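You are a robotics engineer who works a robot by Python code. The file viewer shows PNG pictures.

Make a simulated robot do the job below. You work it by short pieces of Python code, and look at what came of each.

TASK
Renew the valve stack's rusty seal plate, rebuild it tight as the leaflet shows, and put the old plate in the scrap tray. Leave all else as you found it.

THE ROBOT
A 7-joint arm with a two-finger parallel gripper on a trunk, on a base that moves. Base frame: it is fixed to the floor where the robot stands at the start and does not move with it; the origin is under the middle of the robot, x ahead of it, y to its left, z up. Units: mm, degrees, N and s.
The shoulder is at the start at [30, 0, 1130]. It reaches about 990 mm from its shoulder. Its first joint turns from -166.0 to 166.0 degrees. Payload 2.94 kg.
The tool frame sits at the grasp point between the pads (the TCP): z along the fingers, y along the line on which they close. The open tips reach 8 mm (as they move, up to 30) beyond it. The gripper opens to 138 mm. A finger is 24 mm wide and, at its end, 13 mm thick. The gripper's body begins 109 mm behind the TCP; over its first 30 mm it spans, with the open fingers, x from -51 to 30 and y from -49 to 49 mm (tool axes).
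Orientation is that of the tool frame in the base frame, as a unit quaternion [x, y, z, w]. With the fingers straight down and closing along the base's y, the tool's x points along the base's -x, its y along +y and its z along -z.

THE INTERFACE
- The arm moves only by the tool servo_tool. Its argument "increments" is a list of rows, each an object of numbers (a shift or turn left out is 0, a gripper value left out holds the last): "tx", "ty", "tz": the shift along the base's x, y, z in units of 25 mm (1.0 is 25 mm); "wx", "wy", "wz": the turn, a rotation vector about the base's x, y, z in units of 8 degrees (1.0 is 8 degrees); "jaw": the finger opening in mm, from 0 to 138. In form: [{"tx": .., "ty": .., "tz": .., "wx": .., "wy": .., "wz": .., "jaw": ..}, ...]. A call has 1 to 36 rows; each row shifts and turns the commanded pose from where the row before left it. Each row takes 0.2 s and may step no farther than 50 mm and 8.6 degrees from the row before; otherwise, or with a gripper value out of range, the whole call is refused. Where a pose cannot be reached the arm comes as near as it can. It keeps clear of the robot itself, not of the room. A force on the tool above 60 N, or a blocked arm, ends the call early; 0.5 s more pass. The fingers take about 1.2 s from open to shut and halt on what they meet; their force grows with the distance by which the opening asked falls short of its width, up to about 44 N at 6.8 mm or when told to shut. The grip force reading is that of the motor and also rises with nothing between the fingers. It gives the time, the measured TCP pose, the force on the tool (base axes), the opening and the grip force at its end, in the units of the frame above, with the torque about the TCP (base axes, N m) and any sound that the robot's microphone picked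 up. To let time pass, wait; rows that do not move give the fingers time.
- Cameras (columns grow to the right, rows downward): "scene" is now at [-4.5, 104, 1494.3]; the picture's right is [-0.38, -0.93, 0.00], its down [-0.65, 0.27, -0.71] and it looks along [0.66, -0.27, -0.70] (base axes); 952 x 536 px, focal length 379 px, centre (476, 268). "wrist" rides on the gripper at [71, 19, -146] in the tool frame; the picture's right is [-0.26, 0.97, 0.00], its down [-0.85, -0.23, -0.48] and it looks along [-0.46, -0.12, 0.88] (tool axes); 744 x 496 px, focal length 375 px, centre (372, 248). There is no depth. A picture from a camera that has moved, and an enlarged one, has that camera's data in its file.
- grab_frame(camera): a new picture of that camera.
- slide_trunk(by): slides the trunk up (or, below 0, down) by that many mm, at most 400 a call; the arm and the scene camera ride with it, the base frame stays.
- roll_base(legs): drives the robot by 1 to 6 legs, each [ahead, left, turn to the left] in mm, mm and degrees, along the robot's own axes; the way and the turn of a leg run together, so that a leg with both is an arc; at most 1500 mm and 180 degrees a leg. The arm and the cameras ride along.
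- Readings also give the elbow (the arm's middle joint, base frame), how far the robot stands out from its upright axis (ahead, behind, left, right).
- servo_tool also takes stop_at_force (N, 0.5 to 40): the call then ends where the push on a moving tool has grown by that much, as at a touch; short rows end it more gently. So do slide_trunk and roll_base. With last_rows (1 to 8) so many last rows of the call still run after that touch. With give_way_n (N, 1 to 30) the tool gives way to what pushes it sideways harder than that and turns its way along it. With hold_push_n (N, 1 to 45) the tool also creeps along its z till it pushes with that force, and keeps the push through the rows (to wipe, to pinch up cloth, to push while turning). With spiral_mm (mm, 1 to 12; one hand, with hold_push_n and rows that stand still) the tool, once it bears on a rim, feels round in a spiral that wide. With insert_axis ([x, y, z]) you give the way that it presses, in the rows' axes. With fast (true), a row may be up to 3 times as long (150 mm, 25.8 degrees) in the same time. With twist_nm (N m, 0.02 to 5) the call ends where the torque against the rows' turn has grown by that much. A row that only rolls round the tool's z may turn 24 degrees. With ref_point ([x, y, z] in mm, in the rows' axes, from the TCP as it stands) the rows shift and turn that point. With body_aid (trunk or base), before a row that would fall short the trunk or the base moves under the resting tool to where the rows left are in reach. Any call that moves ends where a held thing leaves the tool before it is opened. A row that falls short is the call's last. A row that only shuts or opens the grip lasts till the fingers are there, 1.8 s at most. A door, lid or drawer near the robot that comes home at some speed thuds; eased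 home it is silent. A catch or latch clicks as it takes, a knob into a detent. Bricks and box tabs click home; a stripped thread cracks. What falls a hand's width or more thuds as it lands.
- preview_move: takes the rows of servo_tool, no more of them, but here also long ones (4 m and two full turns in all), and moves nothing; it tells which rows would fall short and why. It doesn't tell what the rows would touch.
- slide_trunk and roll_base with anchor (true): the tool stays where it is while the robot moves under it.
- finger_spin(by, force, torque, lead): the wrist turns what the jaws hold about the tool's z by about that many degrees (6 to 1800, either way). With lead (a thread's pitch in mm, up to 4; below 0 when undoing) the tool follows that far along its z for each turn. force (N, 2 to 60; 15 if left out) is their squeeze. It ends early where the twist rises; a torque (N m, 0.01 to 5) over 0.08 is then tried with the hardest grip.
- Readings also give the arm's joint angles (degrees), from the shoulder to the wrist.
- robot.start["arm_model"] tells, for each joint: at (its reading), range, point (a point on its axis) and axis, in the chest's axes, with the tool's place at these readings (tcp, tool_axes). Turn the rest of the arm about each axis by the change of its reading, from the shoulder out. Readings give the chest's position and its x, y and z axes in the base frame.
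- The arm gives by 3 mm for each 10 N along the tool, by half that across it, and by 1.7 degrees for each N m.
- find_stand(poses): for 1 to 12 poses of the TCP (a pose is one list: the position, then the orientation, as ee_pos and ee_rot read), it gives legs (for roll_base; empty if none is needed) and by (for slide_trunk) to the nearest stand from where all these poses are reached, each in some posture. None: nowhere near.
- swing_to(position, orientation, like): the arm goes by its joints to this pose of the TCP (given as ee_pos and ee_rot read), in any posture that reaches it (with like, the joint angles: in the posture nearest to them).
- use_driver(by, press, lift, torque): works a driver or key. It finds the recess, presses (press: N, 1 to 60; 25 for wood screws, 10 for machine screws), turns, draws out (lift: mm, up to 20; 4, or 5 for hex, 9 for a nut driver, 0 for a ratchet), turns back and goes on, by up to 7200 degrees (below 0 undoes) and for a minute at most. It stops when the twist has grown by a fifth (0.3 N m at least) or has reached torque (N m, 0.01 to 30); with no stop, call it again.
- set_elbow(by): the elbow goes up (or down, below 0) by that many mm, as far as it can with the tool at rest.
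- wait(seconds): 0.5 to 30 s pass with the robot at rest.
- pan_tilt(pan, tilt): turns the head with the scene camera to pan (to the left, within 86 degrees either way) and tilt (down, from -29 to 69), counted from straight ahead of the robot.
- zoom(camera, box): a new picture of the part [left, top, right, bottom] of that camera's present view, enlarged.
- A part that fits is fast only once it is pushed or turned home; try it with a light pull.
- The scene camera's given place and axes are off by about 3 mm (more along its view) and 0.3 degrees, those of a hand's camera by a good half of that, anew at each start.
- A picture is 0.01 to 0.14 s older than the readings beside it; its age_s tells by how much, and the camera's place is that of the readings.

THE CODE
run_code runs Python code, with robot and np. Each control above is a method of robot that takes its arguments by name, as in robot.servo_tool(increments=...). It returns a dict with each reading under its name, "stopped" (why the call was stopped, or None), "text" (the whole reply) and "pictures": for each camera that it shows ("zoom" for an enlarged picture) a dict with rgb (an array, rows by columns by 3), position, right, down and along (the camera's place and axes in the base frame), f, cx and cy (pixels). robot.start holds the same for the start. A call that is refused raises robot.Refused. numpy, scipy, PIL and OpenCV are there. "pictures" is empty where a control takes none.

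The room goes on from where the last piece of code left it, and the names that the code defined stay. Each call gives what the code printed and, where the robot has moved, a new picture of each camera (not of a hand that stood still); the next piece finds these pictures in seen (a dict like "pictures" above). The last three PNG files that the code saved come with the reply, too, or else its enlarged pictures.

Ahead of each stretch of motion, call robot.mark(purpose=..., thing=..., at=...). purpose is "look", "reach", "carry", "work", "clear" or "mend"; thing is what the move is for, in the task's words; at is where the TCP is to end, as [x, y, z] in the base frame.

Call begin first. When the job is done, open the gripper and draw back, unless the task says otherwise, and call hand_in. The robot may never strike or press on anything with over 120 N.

Request:
begin()

```text
The code runs in /workdir/runs/start0.
clock: 0.0
ee_pos: [430.8, 39.0, 1193.4]
ee_rot: [0.0, 1.0, 0.0, 0.0]
ft_force: [0.2, 0.2, -0.1]
torque: [0.02, 0.0, -0.03]
width: 138.1
grip_force: 0.0
joint angles: [10.1, 2.9, 16.5, 96.3, -0.8, 81.0, 6.5]
elbow: [82.6, 0.1, 1486.9]
trunk travel left (down, up): [-350.0, 104.0]
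robot x, y, heading: [-2.8, 4.8, -0.0]
stands out: [482.0, 283.0, 283.0, 283.0]
chest position: [-0.4, 0.6, 1130.9]
chest axes: [[1.0, 0.0, 0.0], [0.0, 1.0, 0.0], [0.0, 0.0, 1.0]]
head pan, tilt: [-22.3, 44.6]
at 0 s; pictures: scene, wrist
```

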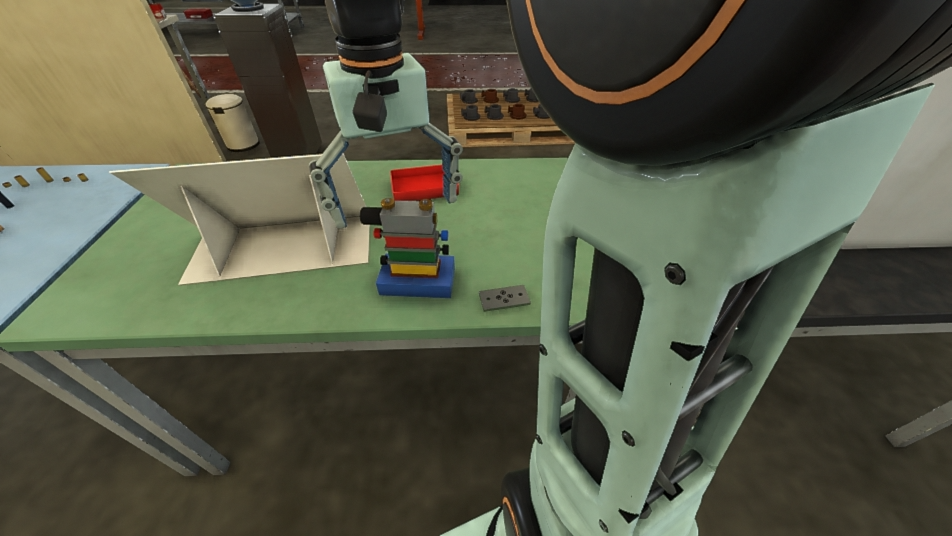

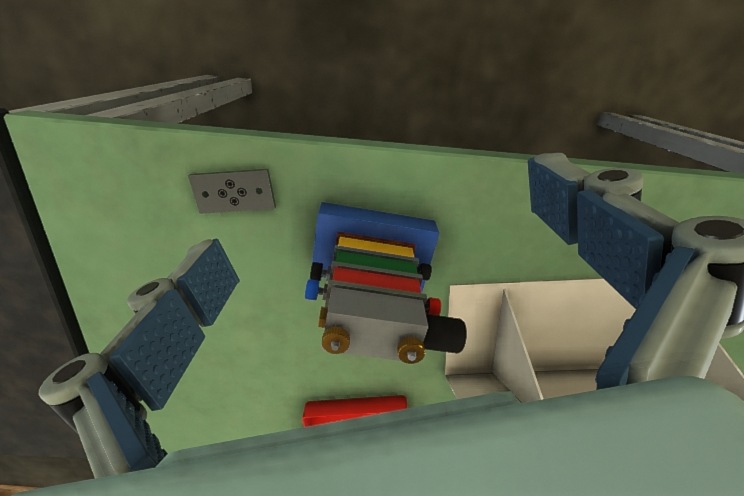

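```python
print(robot.start.keys())
print(robot.start['text'])
print(robot.start['arm_model'])
for k,v in robot.start['pictures'].items():
    print(k,{a:b for a,b in v.items() if a!='rgb'})
z1=robot.zoom(camera='scene',box=[340,170,490,310])
z2=robot.zoom(camera='wrist',box=[290,190,480,380])
z3=robot.zoom(camera='scene',box=[90,130,390,300])
```

```text
dict_keys(['stopped', 'text', 'clock', 'ee_pos', 'ee_rot', 'ft_force', 'torque', 'width', 'grip_force', 'joint angles', 'elbow', 'trunk travel left (down, up)', 'robot x, y, heading', 'stands out', 'chest position', 'chest axes', 'head pan, tilt', 'pictures', 'arm_model'])
clock: 0.0
ee_pos: [430.8, 39.0, 1193.4]
ee_rot: [0.0, 1.0, 0.0, 0.0]
ft_force: [0.2, 0.2, -0.1]
torque: [0.02, 0.0, -0.03]
width: 138.1
grip_force: 0.0
joint angles: [10.1, 2.9, 16.5, 96.3, -0.8, 81.0, 6.5]
elbow: [82.6, 0.1, 1486.9]
trunk travel left (down, up): [-350.0, 104.0]
robot x, y, heading: [-2.8, 4.8, -0.0]
stands out: [482.0, 283.0, 283.0, 283.0]
chest position: [-0.4, 0.6, 1130.9]
chest axes: [[1.0, 0.0, 0.0], [0.0, 1.0, 0.0], [0.0, 0.0, 1.0]]
head pan, tilt: [-22.3, 44.6]
{'at': [10.13, 2.89, 16.49, 96.27, -0.83, 80.95, 6.48], 'range': [[-164.0, 164.0], [-84.0, 118.0], [-147.0, 147.0], [2.0, 147.0], [-164.0, 164.0], [-115.0, 115.0], [-172.0, 172.0]], 'point': [[30.0, 0.0, -140.0], [30.0, 0.0, 0.0], [35.4, -1.0, 107.9], [81.8, 0.6, 357.9], [197.1, 13.2, 374.1], [430.7, 39.7, 336.7], [430.7, 39.7, 266.7]], 'axis': [[0.0, 0.0, -1.0], [0.1758, 0.9844, 0.0], [0.0496, -0.0089, 0.9987], [-0.1106, 0.9938, 0.0143], [0.9813, 0.1114, -0.1572], [-0.1128, 0.9936, 0.0], [0.0001, 0.0, -1.0]], 'slides': [False, False, False, False, False, False, False], 'tcp': [430.7, 39.7, 64.7], 'tool_axes': [[-1.0, -0.0001, -0.0001], [-0.0001, 1.0, 0.0], [0.0001, 0.0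, -1.0]]}
scene {'position': array([  -4.5,  104. , 1494.3]), 'right': array([-0.3793, -0.9253,  0.    ]), 'down': array([-0.6496,  0.2663, -0.7121]), 'along': array([ 0.6589, -0.2701, -0.7021]), 'f': 379.1, 'cx': 476.0, 'cy': 268.0, 'age_s': 0.035}
wrist {'position': array([ 359.9,   57.7, 1339.9]), 'right': array([0.2609, 0.9654, 0.0014]), 'down': array([ 0.8483, -0.2301,  0.4769]), 'along': array([ 0.4607, -0.1233, -0.879 ]), 'f': 375.1, 'cx': 372.0, 'cy': 248.0, 'age_s': 0.036}
at 0 s; pictures: 002_zoom.png, 003_zoom.png, 004_zoom.png
```

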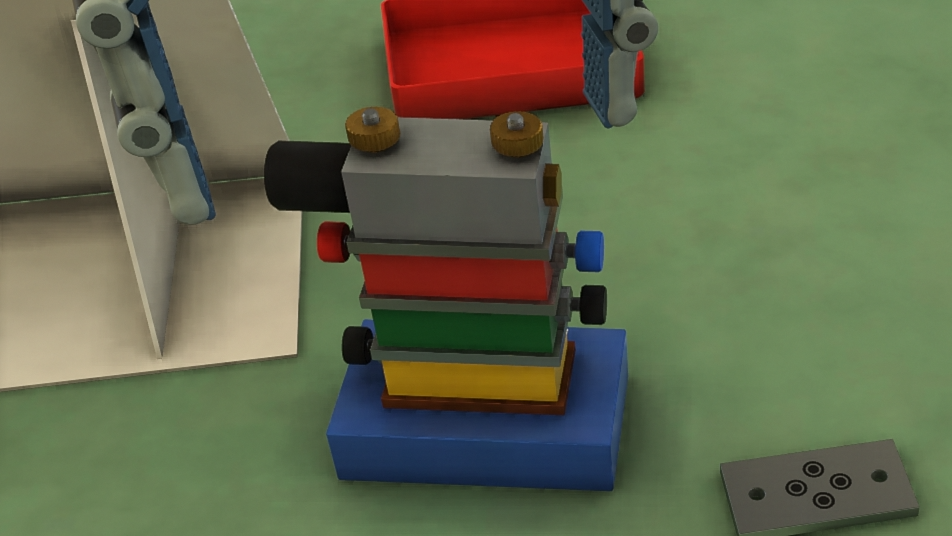

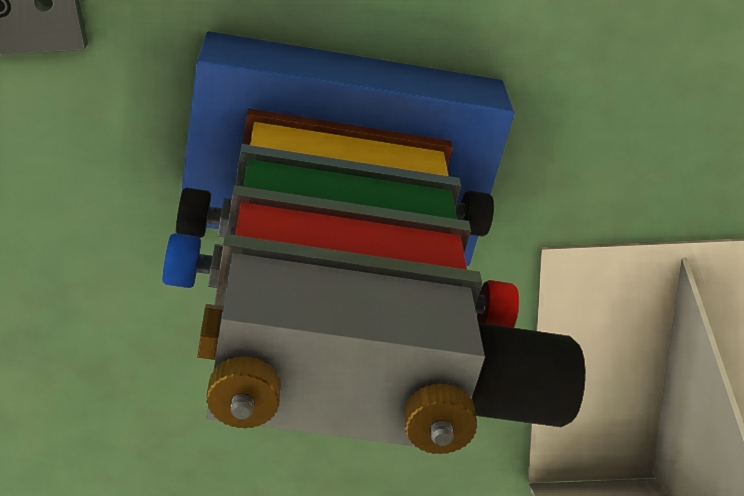

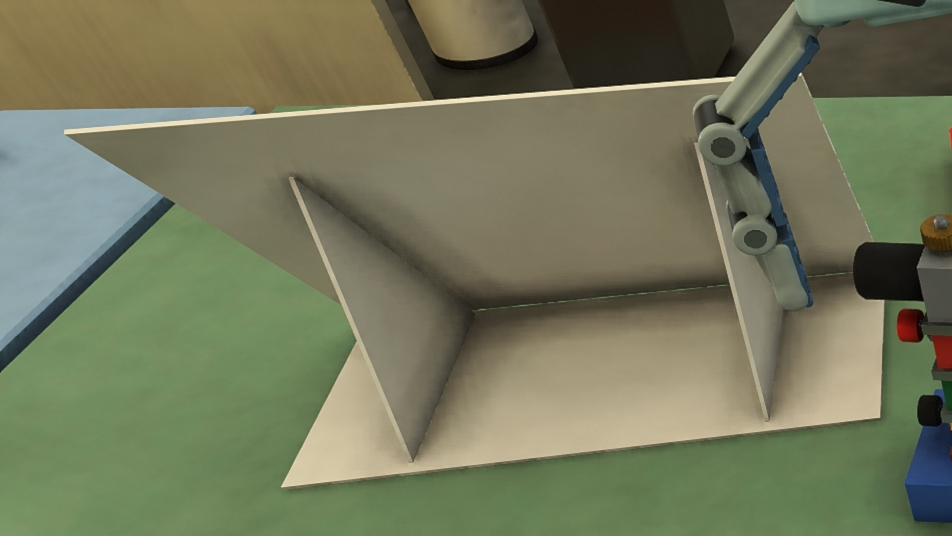

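```python
import numpy as np, cv2
from scipy.spatial.transform import Rotation as R
from PIL import Image
np.set_printoptions(precision=1,suppress=True,linewidth=160)
def ray(p,u,v):
    d=np.array(p['along'])+np.array(p['right'])*(u-p['cx'])/p['f']+np.array(p['down'])*(v-p['cy'])/p['f']
    return np.array(p['position'],float),d/np.linalg.norm(d)
def onz(p,u,v,z):
    o,d=ray(p,u,v); return o+d*(z-o[2])/d[2]
def proj(p,X):
    d=np.array(X,float)-p['position']
    z=d@p['along']
    return np.array([p['cx']+p['f']*(d@p['right'])/z,p['cy']+p['f']*(d@p['down'])/z])
def tri(*obs):
    A=np.zeros((3,3));b=np.zeros(3);rs=[]
    for p,u,v in obs:
        o,d=ray(p,u,v);M=np.eye(3)-np.outer(d,d);A+=M;b+=M@o;rs.append((o,M))
    X=np.linalg.solve(A,b)
    return X,[round(float(np.linalg.norm(M@(X-o))),1) for o,M in rs]
S0=robot.start['pictures']['scene'];W0=robot.start['pictures']['wrist']
Z1=z1['pictures']['zoom'];Z2=z2['pictures']['zoom'];Z3=z3['pictures']['zoom']
print({a:b for a,b in Z1.items() if a!='rgb'})
print('studL',tri((Z1,371,116),(Z2,442,435)))
print('studR',tri((Z1,516,120),(Z2,241,407)))
print('base FL top',tri((Z1,328,434),(Z2,514,112)))
print('base FR top',tri((Z1,616,444),(Z2,198,62)))
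print('base FL bot',tri((Z1,338,479),(Z2,503,81)))
print('base FR bot',tri((Z1,612,490),(Z2,208,32)))
print('rust FL',tri((Z1,383,397),(Z2,451,147)))
print('rust FR',tri((Z1,566,403),(Z2,246,116)))
print('valve FL',tri((Z1,342,172),(Z2,484,356)))
print('valve FR',tri((Z1,537,178),(Z2,220,319)))
print('stand corner',tri((Z1,297,354),(Z2,541,249)))
print('plate holeL',tri((Z1,757,493),(W0,259,190.5)))
print('plate holeR',tri((Z1,880,476),(W0,205.5,194.5)))
z4=robot.zoom(camera='wrist',box=[170,140,290,240])
z5=robot.zoom(camera='scene',box=[460,270,550,325])
z6=robot.zoom(camera='scene',box=[370,150,490,220])
```

```text
{'position': array([  -4.5,  104. , 1494.3]), 'right': array([-0.4, -0.9,  0. ]), 'down': array([-0.6,  0.3, -0.7]), 'along': array([ 0.7, -0.3, -0.7]), 'f': 1451.4, 'cx': 709.5, 'cy': 375.2, 'age_s': 0.035}
studL (array([ 618.1,   28.7, 1079.6]), [1.8, 1.8])
studR (array([ 581.2,  -35. , 1084.8]), [1.5, 1.5])
base FL top (array([594.7,  89. , 895.6]), [1.9, 1.9])
base FR top (array([526.3, -57.5, 895.8]), [0.5, 0.5])
base FL bot (array([595. ,  89.6, 857.3]), [2.4, 2.4])
base FR bot (array([524.7, -54.3, 860.7]), [2.2, 2.2])
rust FL (array([598.8,  54.4, 908.4]), [2.0, 2.0])
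rust FR (array([554.4, -39.4, 909.8]), [1.6, 1.6])
valve FL (array([ 601.5,   49.7, 1062.3]), [1.9, 1.9])
valve FR (array([ 556.6,  -36.5, 1066.2]), [1.5, 1.5])
stand corner (array([707.9,  91.4, 858.4]), [2.6, 2.6])
plate holeL (array([ 483.9, -127.1,  870.1]), [2.0, 2.0])
plate holeR (array([ 471. , -198.5,  867.8]), [2.0, 2.0])
at 0 s; pictures: 005_zoom.png, 006_zoom.png, 007_zoom.png
```

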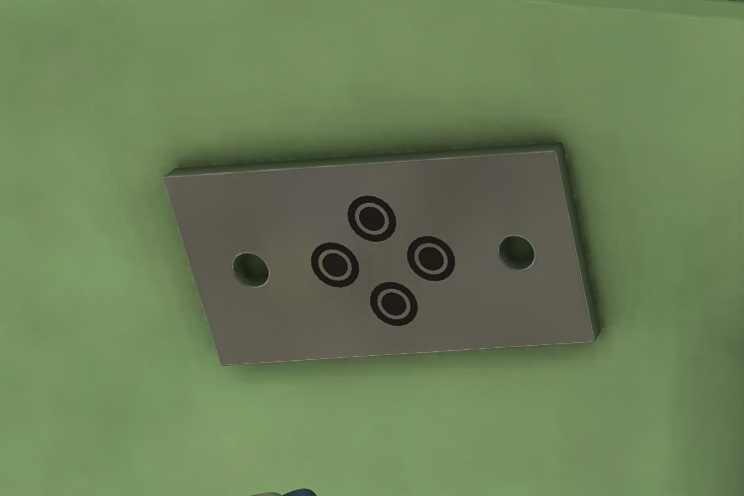

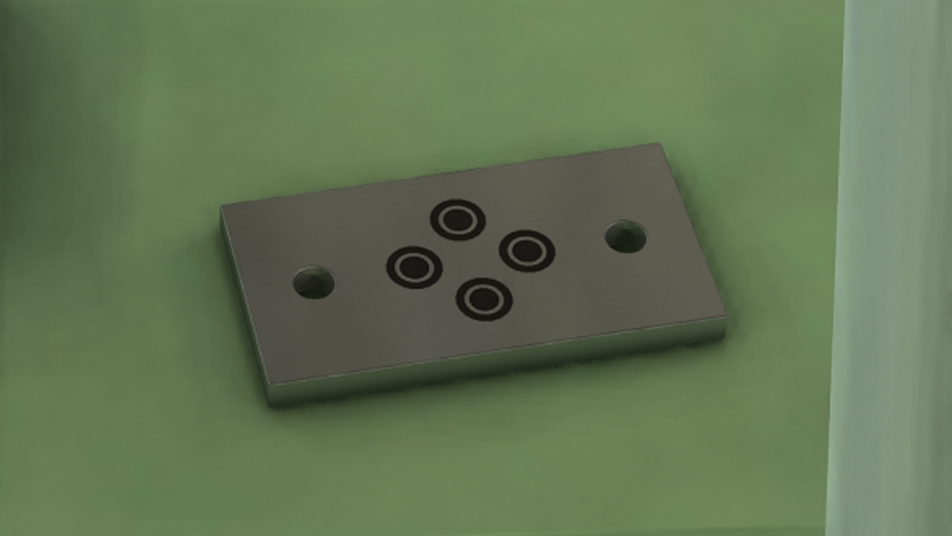

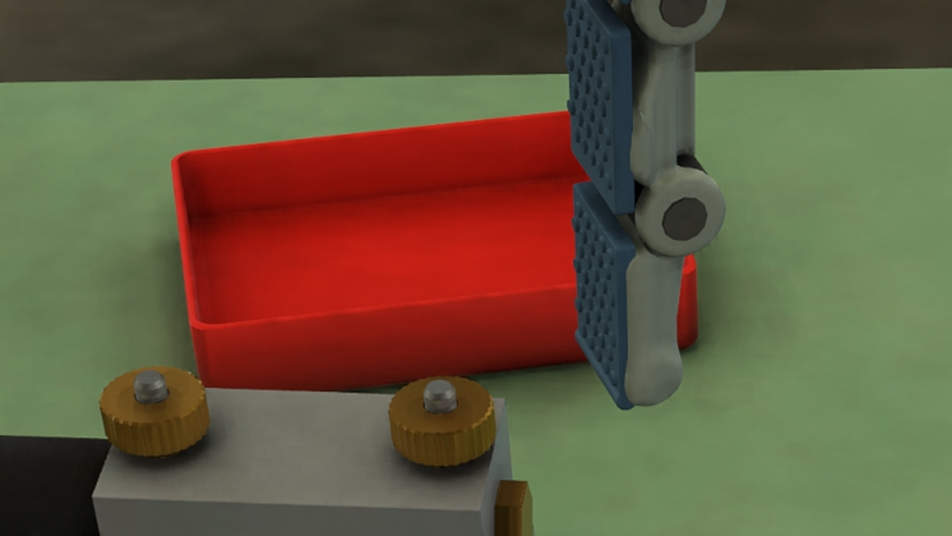

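```python
Z4=z4['pictures']['zoom'];Z5=z5['pictures']['zoom'];Z6=z6['pictures']['zoom']
print('holeL',tri((Z5,313,282),(Z4,517,252)))
print('holeR',tri((Z5,626,236),(Z4,251,269)))
for a,b in [((220,207),(595,341)),((660,143),(221,365)),((726,316),(164,178)),((269,385),(556,151))]:
    print(tri((Z5,*a),(Z4,*b)))
T=860
for n,uv in dict(frontL=(0,343),frontM=(540,328),backL=(170,163),backM=(570,158),leftback=(144,194)).items(): print(n,onz(S0,*uv,T))
for n,uv in dict(wFR=(8,113),wF=(530,158),wR=(85,345)).items(): print(n,onz(W0,*uv,T))
print('stand foot',onz(Z3,282,487,T),onz(Z3,880,417,T),onz(Z3,474,310,T),onz(Z3,850,273,T))
for z in (1000,1050,1100,1150): print(z,onz(Z3,65,131,z),onz(Z3,803,75,z))
print('tray',[onz(Z6,*uv,T+30) for uv in [(174,158),(195,325),(695,268)]], onz(Z6,695,345,T), onz(Z6,190,218,T+2))
z=robot.zoom(camera='scene',box=[0,0,476,268])
z=robot.zoom(camera='scene',box=[400,0,876,268])
```

```text
holeL (array([ 484.7, -127.3,  868.8]), [2.1, 2.1])
holeR (array([ 470.4, -197.7,  869.1]), [1.9, 1.9])
(array([ 514.2, -117.3,  867.6]), [2.3, 2.3])
(array([ 493.4, -218.4,  868.8]), [2.1, 2.1])
(array([ 441.9, -208.2,  868. ]), [2.2, 2.2])
(array([ 462.2, -107.1,  867.4]), [2.1, 2.1])
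frontL [752.9 814.6 860. ]
frontM [ 378.5 -195.1  860. ]
backL [1434.   610.3  860. ]
backM [ 959.9 -634.4  860. ]
leftback [1254.7  654.   860. ]
wFR [ 315.3 -388.1  860. ]
wF [537.3 221.3 860. ]
wR [ 664.6 -526.7  860. ]
stand foot [798.8 508.7 860. ] [708.1  94.  860. ] [969.5 386.6 860. ] [901.   83.3 860. ]
1000 [1125.3  631.9 1000. ] [ 996.1   76.2 1000. ]
1050 [1011.   578.5 1050. ] [ 894.9   79.  1050. ]
1100 [ 896.8  525.1 1100. ] [ 793.7   81.8 1100. ]
1150 [ 782.5  471.7 1150. ] [ 692.4   84.6 1150. ]
tray [array([1056. ,  -47.3,  890. ]), array([935.2, -26.9, 890. ]), array([ 901.1, -212.4,  890. ])] [ 894.9 -209.   860. ] [1056.2  -49.4  862. ]
at 0 s; pictures: 008_zoom.png, 009_zoom.png
```

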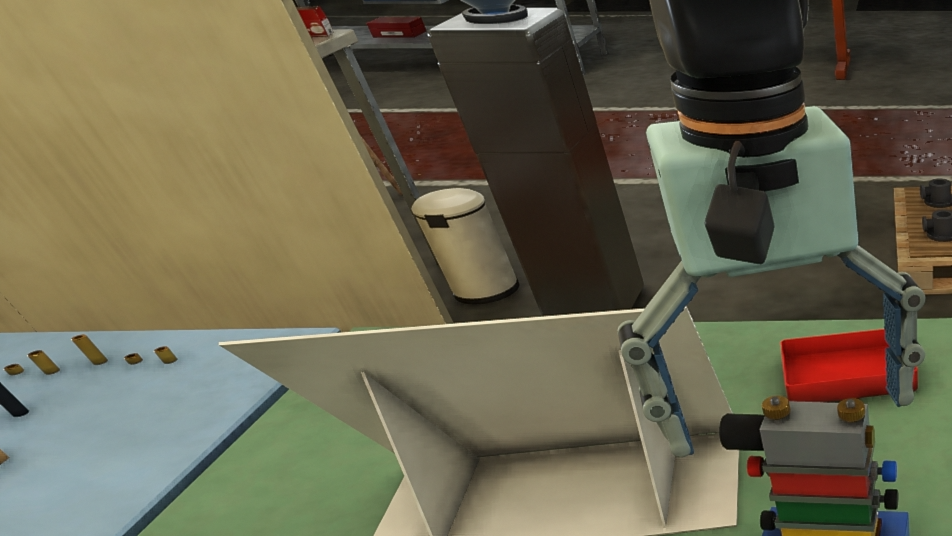

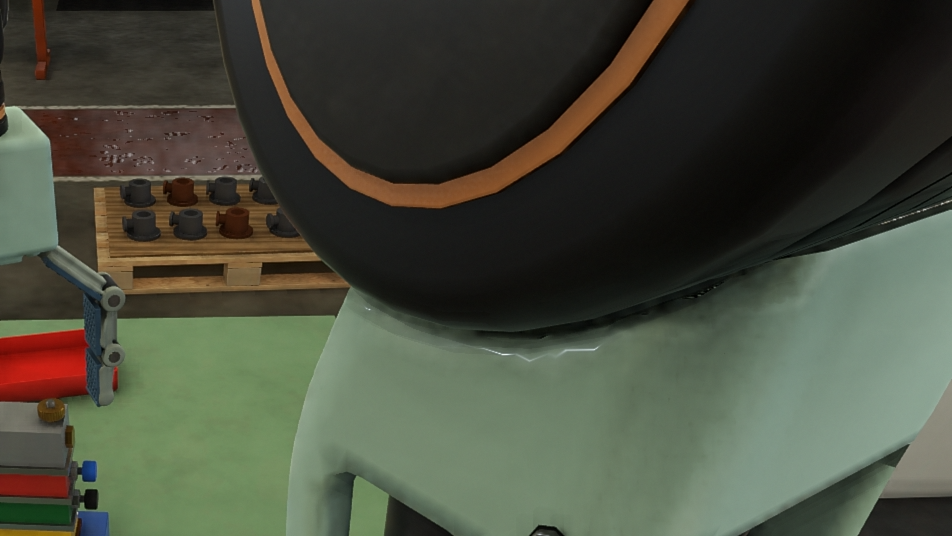

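```python
robot.mark(purpose='look',thing='room for the base at the table',at=[431,39,1193])
r=robot.pan_tilt(pan=-10,tilt=69)
print(r['text'])
```

```text
clock: 1.3
ee_pos: [430.8, 39.0, 1193.4]
ee_rot: [0.0, 1.0, 0.0, 0.0]
ft_force: [0.0, -0.5, 0.0]
torque: [0.01, -0.02, -0.04]
width: 138.1
grip_force: 0.0
joint angles: [10.1, 2.9, 16.5, 96.3, -0.8, 81.0, 6.5]
elbow: [82.6, 0.1, 1486.9]
trunk travel left (down, up): [-350.0, 104.0]
robot x, y, heading: [-2.8, 4.8, -0.0]
stands out: [482.0, 283.0, 283.0, 283.0]
chest position: [-0.4, 0.6, 1130.9]
chest axes: [[1.0, 0.0, 0.0], [0.0, 1.0, 0.0], [0.0, 0.0, 1.0]]
head pan, tilt: [-10.1, 68.8]
at 1 s; pictures: scene, wrist
```

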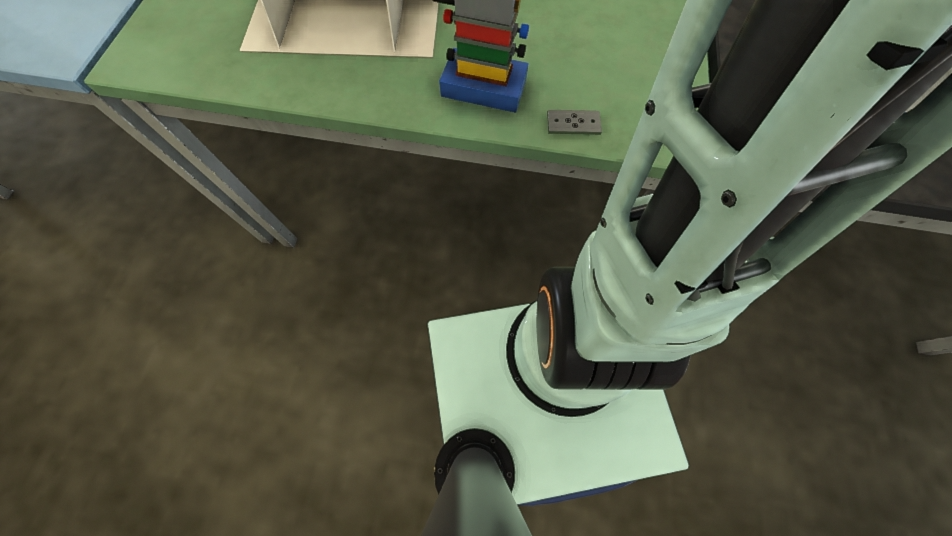

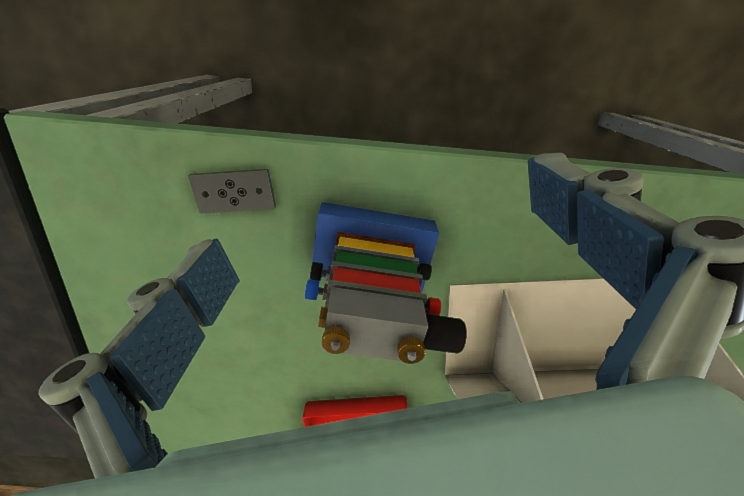

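```python
S1=seen['scene']
for zz in (900,950,990):
    print(zz,[onz(S1,*uv,zz) for uv in [(428,322),(688,467)]])
print('edge',[onz(S1,*uv,T) for uv in [(85,82),(350,123),(620,163)]])
print('legs',[onz(S1,*uv,0) for uv in [(292,243),(270,241),(920,348)]])
def quat(zax,yax):
    z=np.array(zax,float);z/=np.linalg.norm(z);y=np.array(yax,float);y-=z*(y@z);y/=np.linalg.norm(y)
    return R.from_matrix(np.c_[np.cross(y,z),y,z])
tn=np.array([.937,-.349,0]);tu=np.array([.349,.937,0]);up=np.array([0,0,1.])
q=quat(-up,tn).as_quat()
for poses in ([[978,-130,885,*q]],[[600,0,1150,*q],[600,0,890,*q],[477,-162,870,*q]],[[978,-130,885,*q],[600,0,1150,*q],[600,0,890,*q],[477,-162,870,*q]]):
    print(robot.find_stand(poses=[[float(x) for x in p] for p in poses])['text'])
```

```text
900 [array([116.7, 173.9, 900. ]), array([-137.8, -140.7,  900. ])]
950 [array([104.2, 169.6, 950. ]), array([-127.8, -117.1,  950. ])]
990 [array([ 94.1, 166.1, 990. ]), array([-119.8,  -98.3,  990. ])]
edge [array([764.6, 823.9, 860. ]), array([557.3, 279. , 860. ]), array([ 369.9, -225. ,  860. ])]
legs [array([782.4, 776.7,   0. ]), array([808.3, 869. ,   0. ]), array([  -86.9, -1591. ,     0. ])]
legs: [[525.0, 0.0, 0.0]]
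by: -300.0
legs: [[75.0, 0.0, 0.0]]
by: 0.0
legs: [[375.0, 150.0, 0.0], [0.0, 0.0, -15.0]]
by: -100.0
at 1 s; pictures: scene, wrist
```

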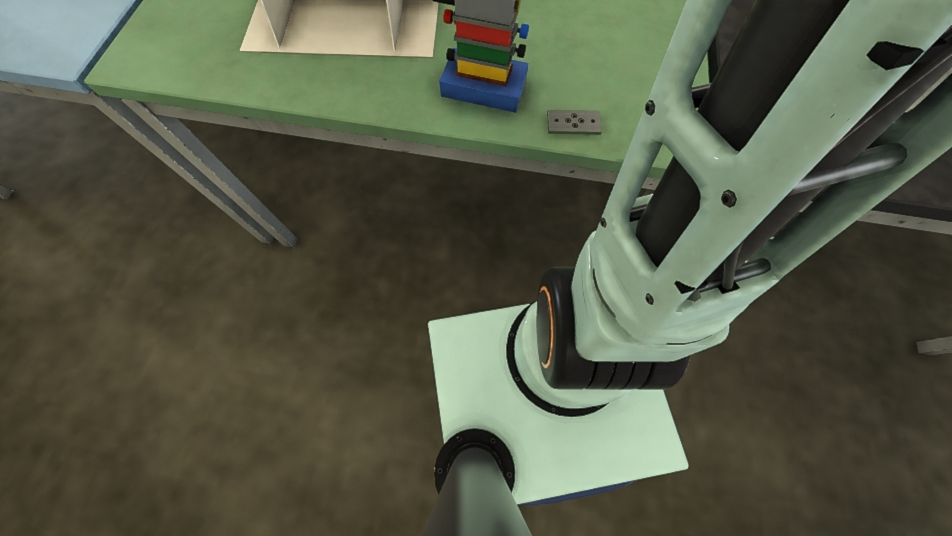

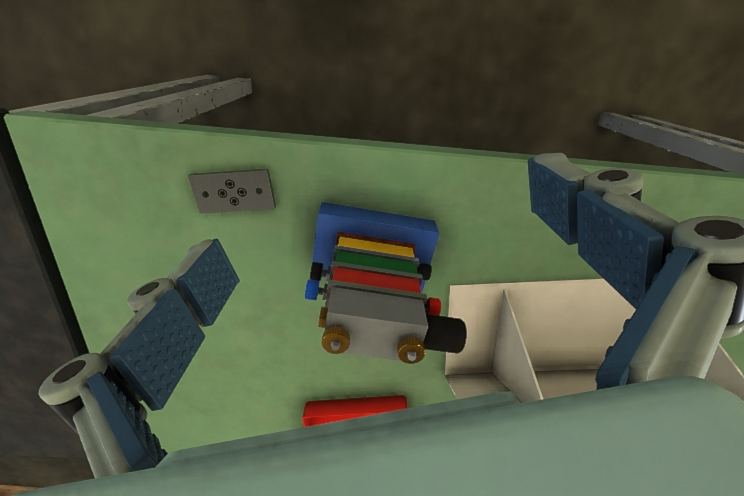

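```python
print({a:b for a,b in S1.items() if a!='rgb'})
AM=robot.start['arm_model']
q0=np.array(AM['at']);PT=np.array(AM['point']);AX=np.array(AM['axis']);AX=AX/np.linalg.norm(AX,axis=1)[:,None]
RNG=np.array(AM['range'])
def fk(q,chest,Rc):
    Rm=np.eye(3);t=np.zeros(3);pts=[]
    for i in range(7):
        Ri=R.from_rotvec(AX[i]*np.radians(q[i]-q0[i])).as_matrix()
        pts.append(Rm@PT[i]+t)
        t=Rm@(PT[i]-Ri@PT[i])+t;Rm=Rm@Ri
    p=Rm@np.array(AM['tcp'])+t
    return Rc@p+chest,Rc@Rm@np.array(AM['tool_axes']).T,[Rc@x+chest for x in pts]
from scipy.optimize import least_squares
def ik(p,Rt,chest,Rc,qs):
    def f(q):
        P,M,_=fk(q,chest,Rc)
        return np.r_[P-p,300*R.from_matrix(M@Rt.T).as_rotvec(),0.01*(q-qs)]
    s=least_squares(f,np.clip(qs,RNG[:,0]+.1,RNG[:,1]-.1),bounds=(RNG[:,0],RNG[:,1]))
    return s.x,np.linalg.norm(s.fun[:6])
Rt0=R.from_quat(robot.start['ee_rot']).as_matrix()
CAMp=Rt0.T@(W0['position']-np.array(robot.start['ee_pos']))
CAMR=Rt0.T@np.c_[W0['right'],W0['down'],W0['along']]
print(CAMp,np.round(CAMR,4).tolist())
def wcam(p,Rt):
    M=Rt@CAMR
    return dict(position=np.array(p)+Rt@CAMp,right=M[:,0],down=M[:,1],along=M[:,2],f=375.1,cx=372,cy=248)
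def tool(head,tilt=0,tdir=0):
    # head: heading of tool x; fingers tilted by tilt toward heading tdir
    x=np.array([np.cos(np.radians(head)),np.sin(np.radians(head)),0]);z=np.array([0,0,-1.])
    M=np.c_[x,np.cross(z,x),z]
    d=np.array([np.cos(np.radians(tdir)),np.sin(np.radians(tdir)),0])
    return R.from_rotvec(np.cross(z,d)*np.radians(tilt)).as_matrix()@M
mask=np.zeros((496,744),np.uint8)
cv2.fillPoly(mask,[np.array([(215,238),(242,280),(165,410),(165,455),(515,390),(600,380),(620,300),(530,210),(528,155),(640,168),(744,215),(744,496),(0,496),(90,470),(38,385),(130,290)])],1)
b00=np.array([874,58,865.]);b10=np.array([965,473,865.]);b01=np.array([735,88,1125.])
G=np.array([b00+(b10-b00)*a+(b01-b00)*b for a in np.linspace(0,1,11) for b in np.linspace(0,1,9)])
bn=np.cross(b10-b00,b01-b00);bn/=np.linalg.norm(bn);print(bn*10)
def vis(p,Rt):
    c=wcam(p,Rt);d=G-c['position'];z=d@c['along']
    u=372+375*(d@c['right'])/z;v=248+375*(d@c['down'])/z
    ok=(u>3)&(u<740)&(v>3)&(v<492)&(z>0)
    ok[ok]=mask[v[ok].astype(int),u[ok].astype(int)]==0
    return ok.mean(),np.min(-(d@bn)/np.linalg.norm(d,axis=1))
chest=np.array([251,88,1131.]);Rc=R.from_euler('z',-20,degrees=True).as_matrix()
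res=[]
rng=np.random.default_rng(0)
for i in range(60000):
    p=rng.uniform([700,-150,1150],[1000,350,1350]);hd=rng.uniform(200,350);ti=rng.uniform(0,40);td=rng.uniform(0,360)
    Rt=tool(hd,ti,td);w=p-272*Rt[:,2]
    for dz in (0,):
        if np.linalg.norm(w-(chest+Rc@[30,0,dz]))>700: continue
        a,b=vis(p,Rt)
        if a>0.95: res.append((a+b*0.3,a,b,p,hd,ti,td))
res.sort(key=lambda x:-x[0])
for x in res[:12]: print(np.round(x[1]*100),np.round(x[2]*100),x[3],np.round(x[4:]))
```

```text
{'position': array([ -25. ,  125.2, 1464.8]), 'right': array([-0.2, -1. ,  0. ]), 'down': array([-0.9,  0.2, -0.4]), 'along': array([ 0.4, -0.1, -0.9]), 'f': 379.1, 'cx': 476.0, 'cy': 268.0, 'age_s': 0.045}
[  70.9   18.7 -146.5] [[-0.2609, -0.8483, -0.4607], [0.9654, -0.2301, -0.1233], [-0.0014, -0.4769, 0.879]]
[ 8.6 -1.9  4.8]
100.0 41.0 [ 915.2  -40.6 1318.2] [345.  37.  44.]
100.0 40.0 [ 911.7  -56.2 1226.6] [339.  34.  60.]
100.0 40.0 [ 872.4   37.4 1331. ] [328.  17.  28.]
100.0 39.0 [ 875.6   19.8 1311.9] [336.  25.  39.]
100.0 39.0 [ 882.   -41.1 1274.1] [329.  20.  43.]
100.0 38.0 [ 837.5   17.6 1283. ] [349.  32.  75.]
100.0 37.0 [ 838.9  219.7 1310.8] [322.   9. 358.]
100.0 37.0 [ 872.8   49.5 1260.8] [336.  31.  50.]
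100.0 37.0 [ 854.6  -34.5 1349.5] [337.  29.  48.]
100.0 37.0 [ 883.4  -79.3 1308.9] [336.  33.  32.]
100.0 36.0 [ 874.1   -9.  1246.7] [334.  35.  60.]
100.0 36.0 [ 860.4  -17.4 1231.1] [326.  31.  80.]
at 1 s; pictures: none, as the robot has not moved
```

```python
robot.mark(purpose='reach',thing='valve stack (stand at the table)',at=[660,-20,1193])
robot.pan_tilt(pan=-15,tilt=52)
D=200*tn+170*tu-np.array([-0.4,0.6,0])
th=np.radians(-20)
leg=R.from_euler('z',-th/2).apply(D)*(th/2)/np.sin(th/2)
print(D,leg)
r=robot.roll_base(legs=[[float(leg[0]),float(leg[1]),-20.0]])
print(r['text'])
```

```text
[247.1  88.9   0. ] [229.1 131.1   0. ]
clock: 4.2
ee_pos: [668.1, -20.5, 1193.1]
ee_rot: [0.172, 0.985, 0.0, -0.002]
ft_force: [0.2, 0.0, -0.2]
torque: [0.04, 0.1, -0.02]
width: 138.1
grip_force: 0.1
joint angles: [10.1, 3.0, 16.5, 96.2, -0.8, 81.1, 6.5]
elbow: [322.6, 59.5, 1488.9]
trunk travel left (down, up): [-350.0, 104.0]
robot x, y, heading: [247.1, 89.5, -19.7]
stands out: [484.0, 283.0, 283.0, 283.0]
chest position: [247.9, 88.2, 1130.8]
chest axes: [[0.941, -0.3384, -0.0016], [0.3384, 0.941, -0.0007], [0.0018, 0.0001, 1.0]]
head pan, tilt: [-15.0, 52.1]
at 4 s; pictures: scene, wrist
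```

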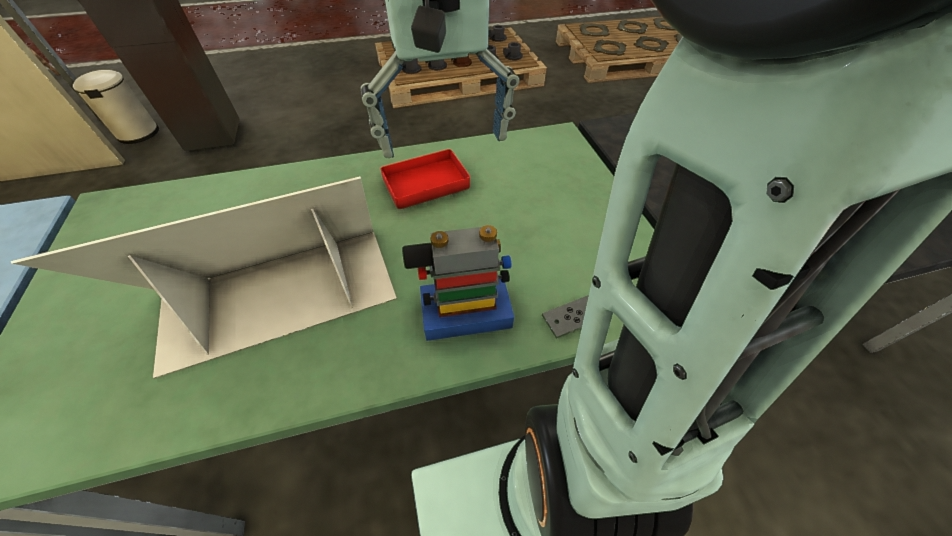

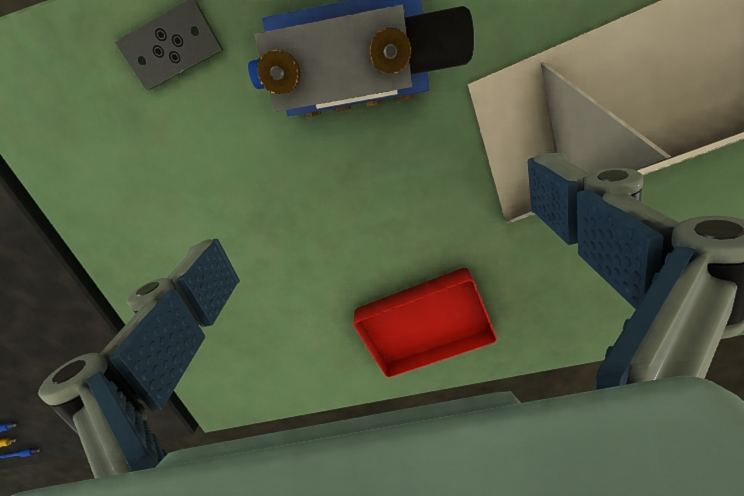

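```python
S2=seen['scene'];W2=seen['wrist'];R2=r
def zm(cam,box):
    return robot.zoom(camera=cam,box=[int(b) for b in box])['pictures']['zoom']
A1=zm('wrist',[240,0,430,126])
A2=zm('scene',[385,210,545,350])
A3=zm('wrist',[340,255,510,385])
print('board TR',tri((Z3,803,75),(S2,360,178)),'TL',tri((Z3,65,131),(S2,11,262)))
print('foot',onz(W2,469,85,T),onz(W2,507,221,T),onz(S2,396,297,T),onz(S2,154,377,T),onz(S2,373,232,T))
```

```text
board TR (array([ 749.8,   83.1, 1121.6]), [0.1, 0.1]) TL (array([ 838.2,  497.6, 1125.6]), [0.1, 0.1])
foot [706.3  91.5 860. ] [892.   52.4 860. ] [709.8  92.6 860. ] [798.6 506.7 860. ] [895.9  54.  860. ]
at 4 s; pictures: 019_zoom.png, 020_zoom.png, 021_zoom.png
```

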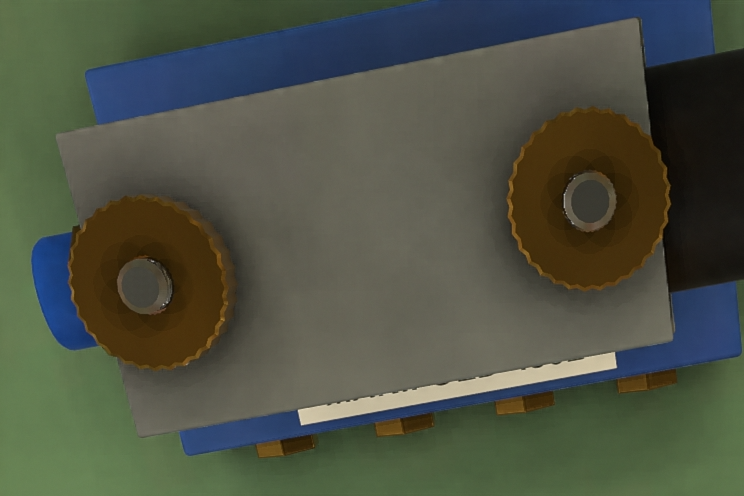

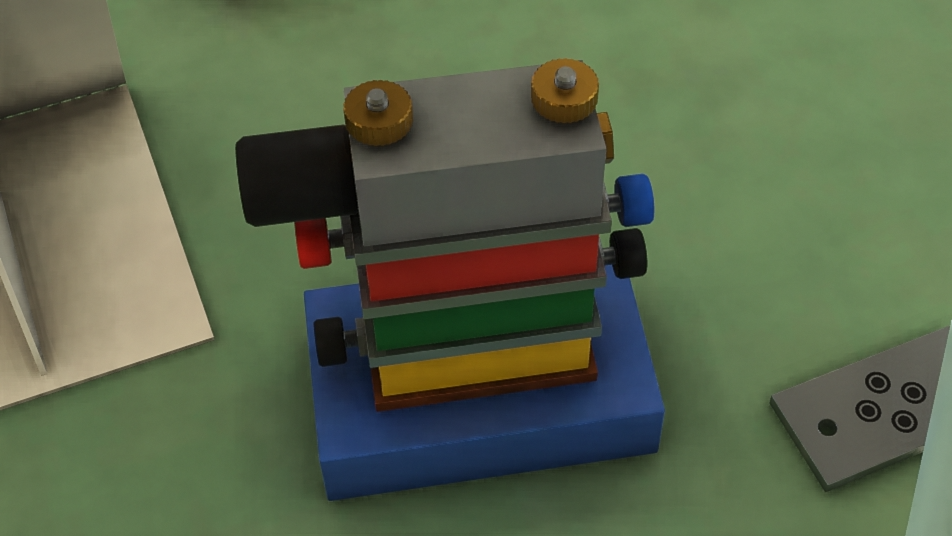

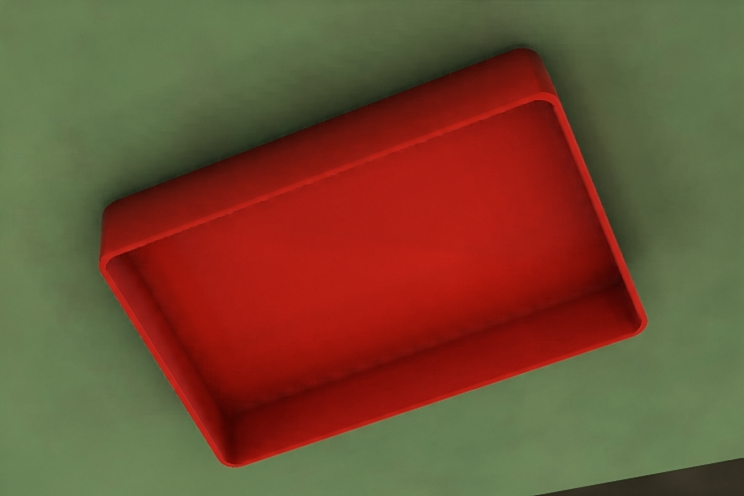

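```python
from scipy.spatial.transform import Slerp
print('studL',tri((Z2,442,435),(A1,590,201)),tri((Z1,371,116),(A2,377,96),(A1,590,201)))
print('studR',tri((Z2,241,407),(A1,145,286)),tri((Z1,516,120),(A2,566,74),(A1,145,286)))
b00=np.array([894,53,865.]);b10=np.array([983,468,865.]);b01=np.array([750,83,1123.])
G=np.array([b00+(b10-b00)*a+(b01-b00)*b for a in np.linspace(0,1,11) for b in np.linspace(0,1,9)])
bn=np.cross(b10-b00,b01-b00);bn/=np.linalg.norm(bn)
LAST=r
def cur():
    return np.array(LAST['ee_pos'],float),R.from_quat(LAST['ee_rot']).as_matrix()
def mkrows(wps,v=40,w=8.0,blend=25,start=None,ease=True):
    """wps: list of (pos,Rmat or None,jaw or None); rounded corners, eased ends"""
    p,M=cur() if start is None else start
    j=LAST['width'];P=[p];Rs=[M];J=[None]
    for a in wps:
        P.append(np.array(a[0],float));Rs.append(Rs[-1] if a[1] is None else a[1]);J.append(a[2] if len(a)>2 else None)
    vs=[(a[3] if len(a)>3 else v) for a in wps]
    dur=[max(np.linalg.norm(P[i+1]-P[i])/vs[i],np.degrees(R.from_matrix(Rs[i+1]@Rs[i].T).magnitude())/w,0.2) for i in range(len(wps))]
    tt=np.r_[0,np.cumsum(dur)]
    k=0.6 if ease else 0.0
    n=int(np.ceil(tt[-1]+2*k))
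    sl=Slerp(tt,R.from_matrix(np.array(Rs)));P=np.array(P)
    pos=lambda t: np.array([np.interp(t,tt,P[:,i]) for i in range(3)])
    rows=[];pp=p;RR=R.from_matrix(M);jaw=None
    for i in range(1,n+1):
        t=-k+(tt[-1]+2*k)*i/n
        ts=np.clip(t+np.linspace(-k,k,7),0,tt[-1])
        pn=np.mean([pos(x) for x in ts],axis=0);Rn=sl(float(np.mean(ts)))
        if i==n: pn=P[-1];Rn=R.from_matrix(Rs[-1])
        d=(pn-pp)/25;wv=np.degrees((Rn*RR.inv()).as_rotvec())/8
        row=dict(tx=float(d[0]),ty=float(d[1]),tz=float(d[2]),wx=float(wv[0]),wy=float(wv[1]),wz=float(wv[2]))
        seg=min(max(np.searchsorted(tt,np.mean(ts),side='left'),1),len(wps))
        if J[seg] is not None: row['jaw']=float(J[seg])
        rows.append(row);pp=pn;RR=Rn
    return rows
def show(r):
    M=R.from_quat(r['ee_rot']).as_matrix()
    print('t',r['clock'],'pos',r['ee_pos'],'head %.2f'%(np.degrees(np.arctan2(M[1,0],M[0,0]))%360),'tilt(x,y) %.2f %.2f'%tuple(np.degrees(M[:2,2])),'F',r['ft_force'],'Tq',r['torque'],'w',r['width'],'g',r['grip_force'],'stopped',r['stopped'])
    for l in r['text'].split('\n'):
        if not l.startswith(('clock','ee_','ft_force','torque:','width','grip_force','elbow','trunk travel','robot x','stands out','chest','head pan','at ')): print('   ',l)
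def servo(rows,**kw):
    global LAST
    r=robot.servo_tool(increments=rows,**kw);LAST=r;show(r);return r
def go(wps,v=40,w=8.0,ease=True,**kw):
    rows=mkrows(wps,v,w,ease=ease)
    while rows:
        r=servo(rows[:36],**kw);rows=rows[36:]
        if r['stopped']: break
    return r
chest=np.array(r['chest position']);Rc=np.array(r['chest axes']).T
res=[]
for i in range(60000):
    p=rng.uniform([750,-100,1170],[1000,300,1330]);hd=rng.uniform(270,345);ti=rng.uniform(0,30);td=rng.uniform(0,360)
    Rt=tool(hd,ti,td);w=p-272*Rt[:,2]
    if np.linalg.norm(w-(chest+Rc@[30,0,0]))>697: continue
    a,b=vis(p,Rt)
    if a>0.95: res.append((a+b*0.5,a,b,p,hd,ti,td))
res.sort(key=lambda x:-x[0])
for x in res[:15]: print(np.round(x[1]*100),np.round(x[2]*100),x[3],np.round(x[4:]))
```

```text
studL (array([ 617.2,   27.9, 1080.4]), [0.8, 0.8]) (array([ 617.7,   29.6, 1080.5]), [1.1, 0.7, 1.0])
studR (array([ 586.3,  -37.6, 1079.5]), [1.0, 1.0]) (array([ 586.7,  -35.7, 1080.7]), [0.9, 0.4, 0.7])
100.0 44.0 [ 936.7   51.4 1221.6] [330.  24.  53.]
100.0 43.0 [ 929.4   64.3 1321.5] [337.  27.  17.]
100.0 42.0 [ 914.5   87.5 1303.9] [335.  23.  24.]
99.0 44.0 [ 925.4  116.8 1286.8] [338.  23.  20.]
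100.0 41.0 [ 898.1   37.3 1308.9] [340.  24.  39.]
100.0 41.0 [ 916.    49.7 1226.2] [328.  22.  47.]
100.0 40.0 [ 896.8   26.1 1319.4] [332.  20.  14.]
100.0 40.0 [ 901.5  121.3 1256.8] [333.  20.  12.]
100.0 40.0 [ 905.6   70.5 1320.9] [325.  23.  18.]
100.0 40.0 [ 886.8   84.  1266.7] [328.  15.  36.]
100.0 40.0 [ 915.3   40.2 1243.5] [327.  26.  48.]
100.0 40.0 [ 905.8   19.6 1315.7] [331.  25.  20.]
100.0 40.0 [ 907.5   56.1 1259.2] [336.  25.  25.]
100.0 40.0 [ 912.3   60.1 1185.1] [322.  22.  61.]
100.0 39.0 [ 906.4    4.9 1262.7] [325.  22.  41.]
at 4 s; pictures: none, as the robot has not moved
```

```python
pl=[925,60,1235];Rl=tool(328,22,48)
print(vis(np.array(pl),Rl))
rows=mkrows([(pl,Rl,None)],w=8.3)
pv=robot.preview_move(increments=rows);print(len(rows),pv['text'])
if 'short' not in pv['text'].lower() or 'no row' in pv['text'].lower():
    robot.mark(purpose='look',thing='leaflet',at=pl)
    servo(rows)
```

```text
(np.float64(1.0), np.float64(0.42574962106323616))
22 every row is in reach
t 9.1 pos [923.0, 61.1, 1236.1] head 327.26 tilt(x,y) 14.23 15.70 F [-0.1, -0.2, -0.1] Tq [0.04, -0.01, -0.03] w 138.1 g 0.1 stopped None
    joint angles: [4.0, 41.5, 38.6, 41.3, -9.5, 87.5, -145.3]
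    joints allow a turn about the tool's z of: [330.0, -30.0]
at 9 s; pictures: scene, wrist
```

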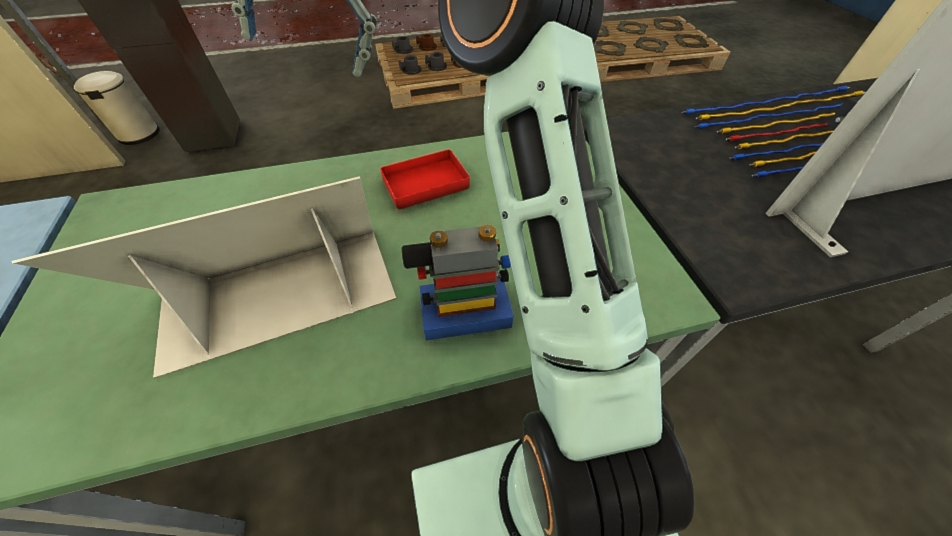

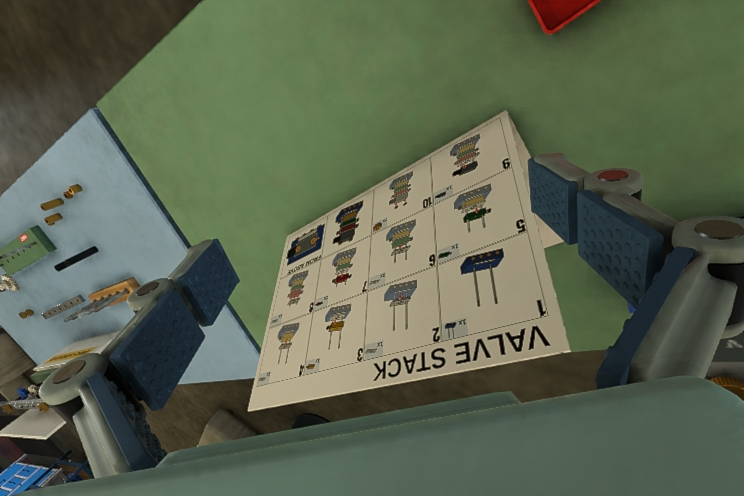

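```python
W3=seen['wrist']
tiles=[]
for x0 in (240,345,450):
    for y0 in (100,170,240,310,345):
        tiles.append(zm('wrist',[x0,y0,x0+124,y0+83]))
src=np.float32([(569,351),(248,410),(285,234),(506,110)]) # TL,TR,BR,BL as read
Wd,Hd=2520,1800
Hm=cv2.getPerspectiveTransform(np.float32([(0,0),(Wd,0),(Wd,Hd),(0,Hd)]),src)
uu,vv=np.meshgrid(np.arange(Wd),np.arange(Hd))
pp=cv2.perspectiveTransform(np.stack([uu,vv],-1).astype(np.float32),Hm)
out=np.zeros((Hd,Wd,3),np.float32);ws=np.zeros((Hd,Wd),np.float32)
for t in tiles:
    s=t['f']/W3['f']
    mx=((pp[...,0]-W3['cx'])*s+t['cx']).astype(np.float32);my=((pp[...,1]-W3['cy'])*s+t['cy']).astype(np.float32)
    h,w_=t['rgb'].shape[:2]
    wt=np.clip(np.minimum(np.minimum(mx,w_-1-mx),np.minimum(my,h-1-my))/20,0,1)
    out+=cv2.remap(t['rgb'],mx,my,cv2.INTER_CUBIC)*wt[...,None];ws+=wt
LEAF=np.clip(out/np.maximum(ws,1e-6)[...,None]*1.25,0,255).astype(np.uint8)
Image.fromarray(LEAF).resize((1680,1200),Image.LANCZOS).save('leaf.png')
```

```text
at 9 s; pictures: leaf.png
```

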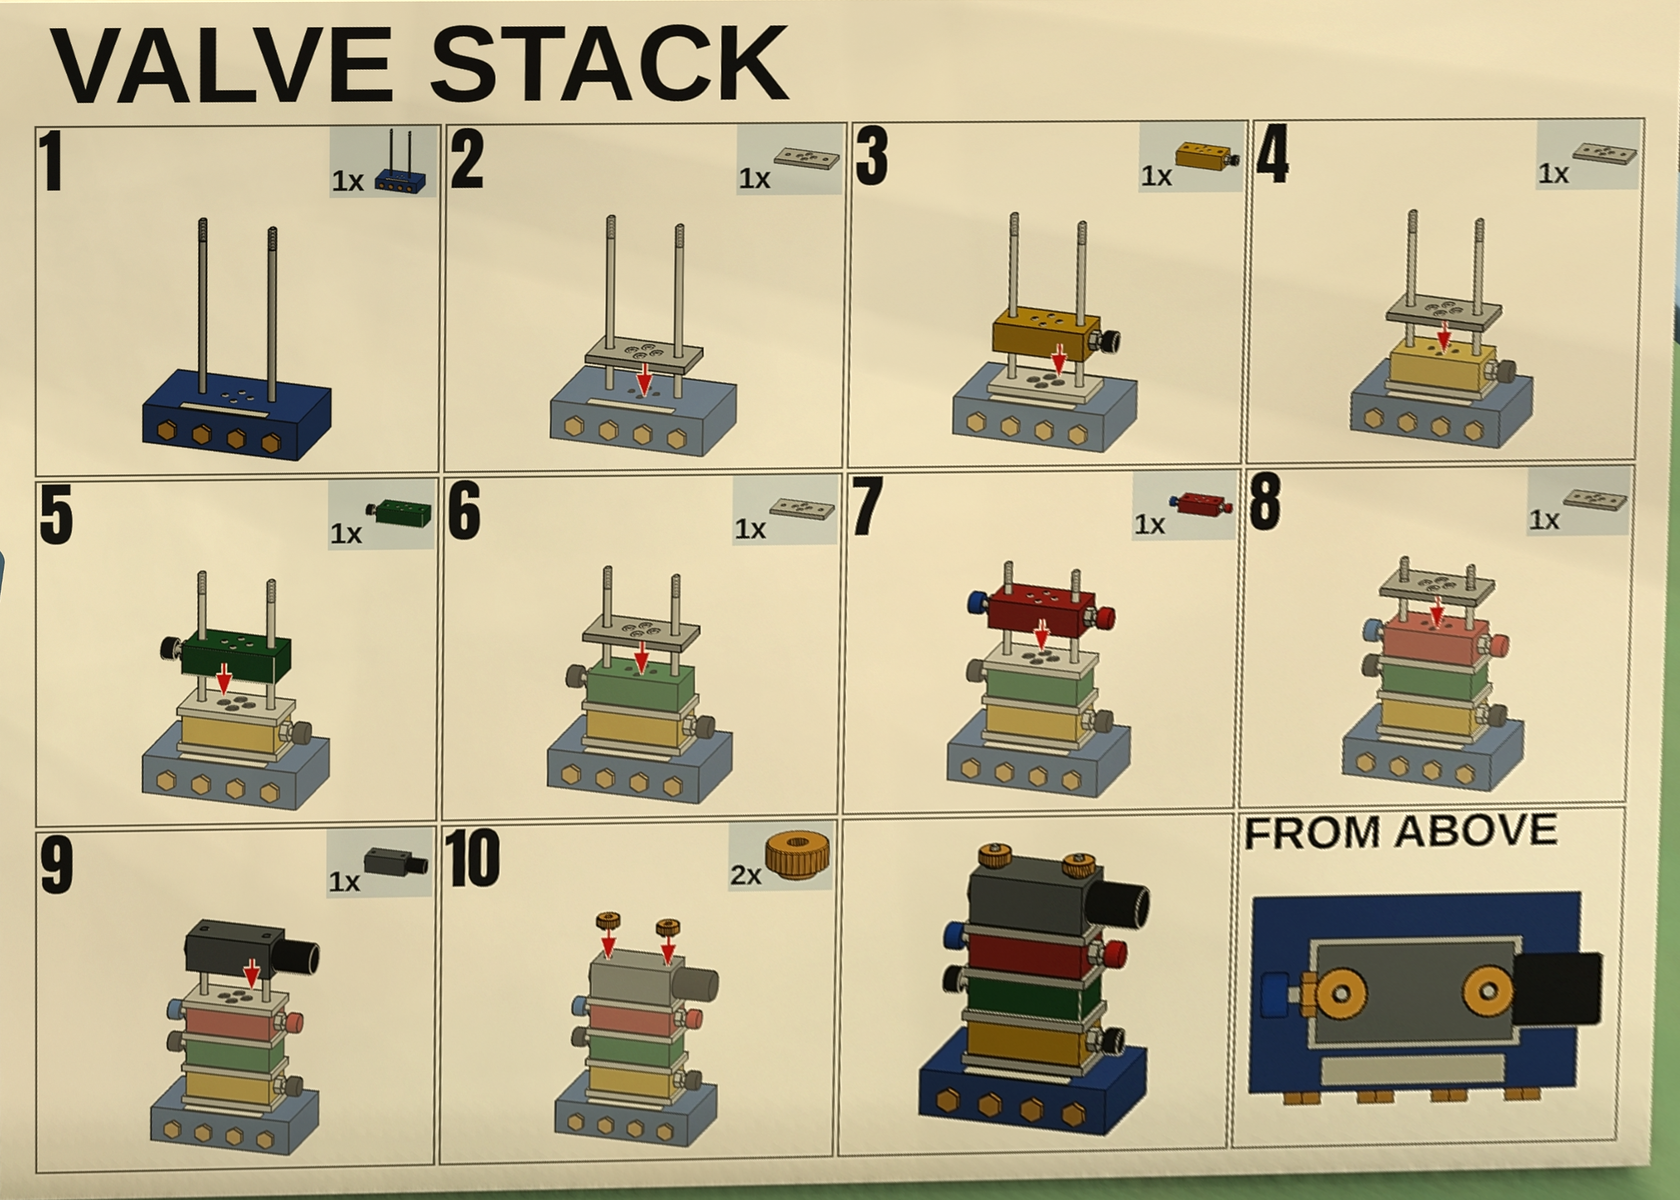

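```python
Image.fromarray(LEAF[170:720,660:1900]).resize((1860,825),Image.LANCZOS).save('l1.png')
Image.fromarray(LEAF[1210:1760,660:2480]).save('l2.png')
```

```text
at 9 s; pictures: l1.png, l2.png
```

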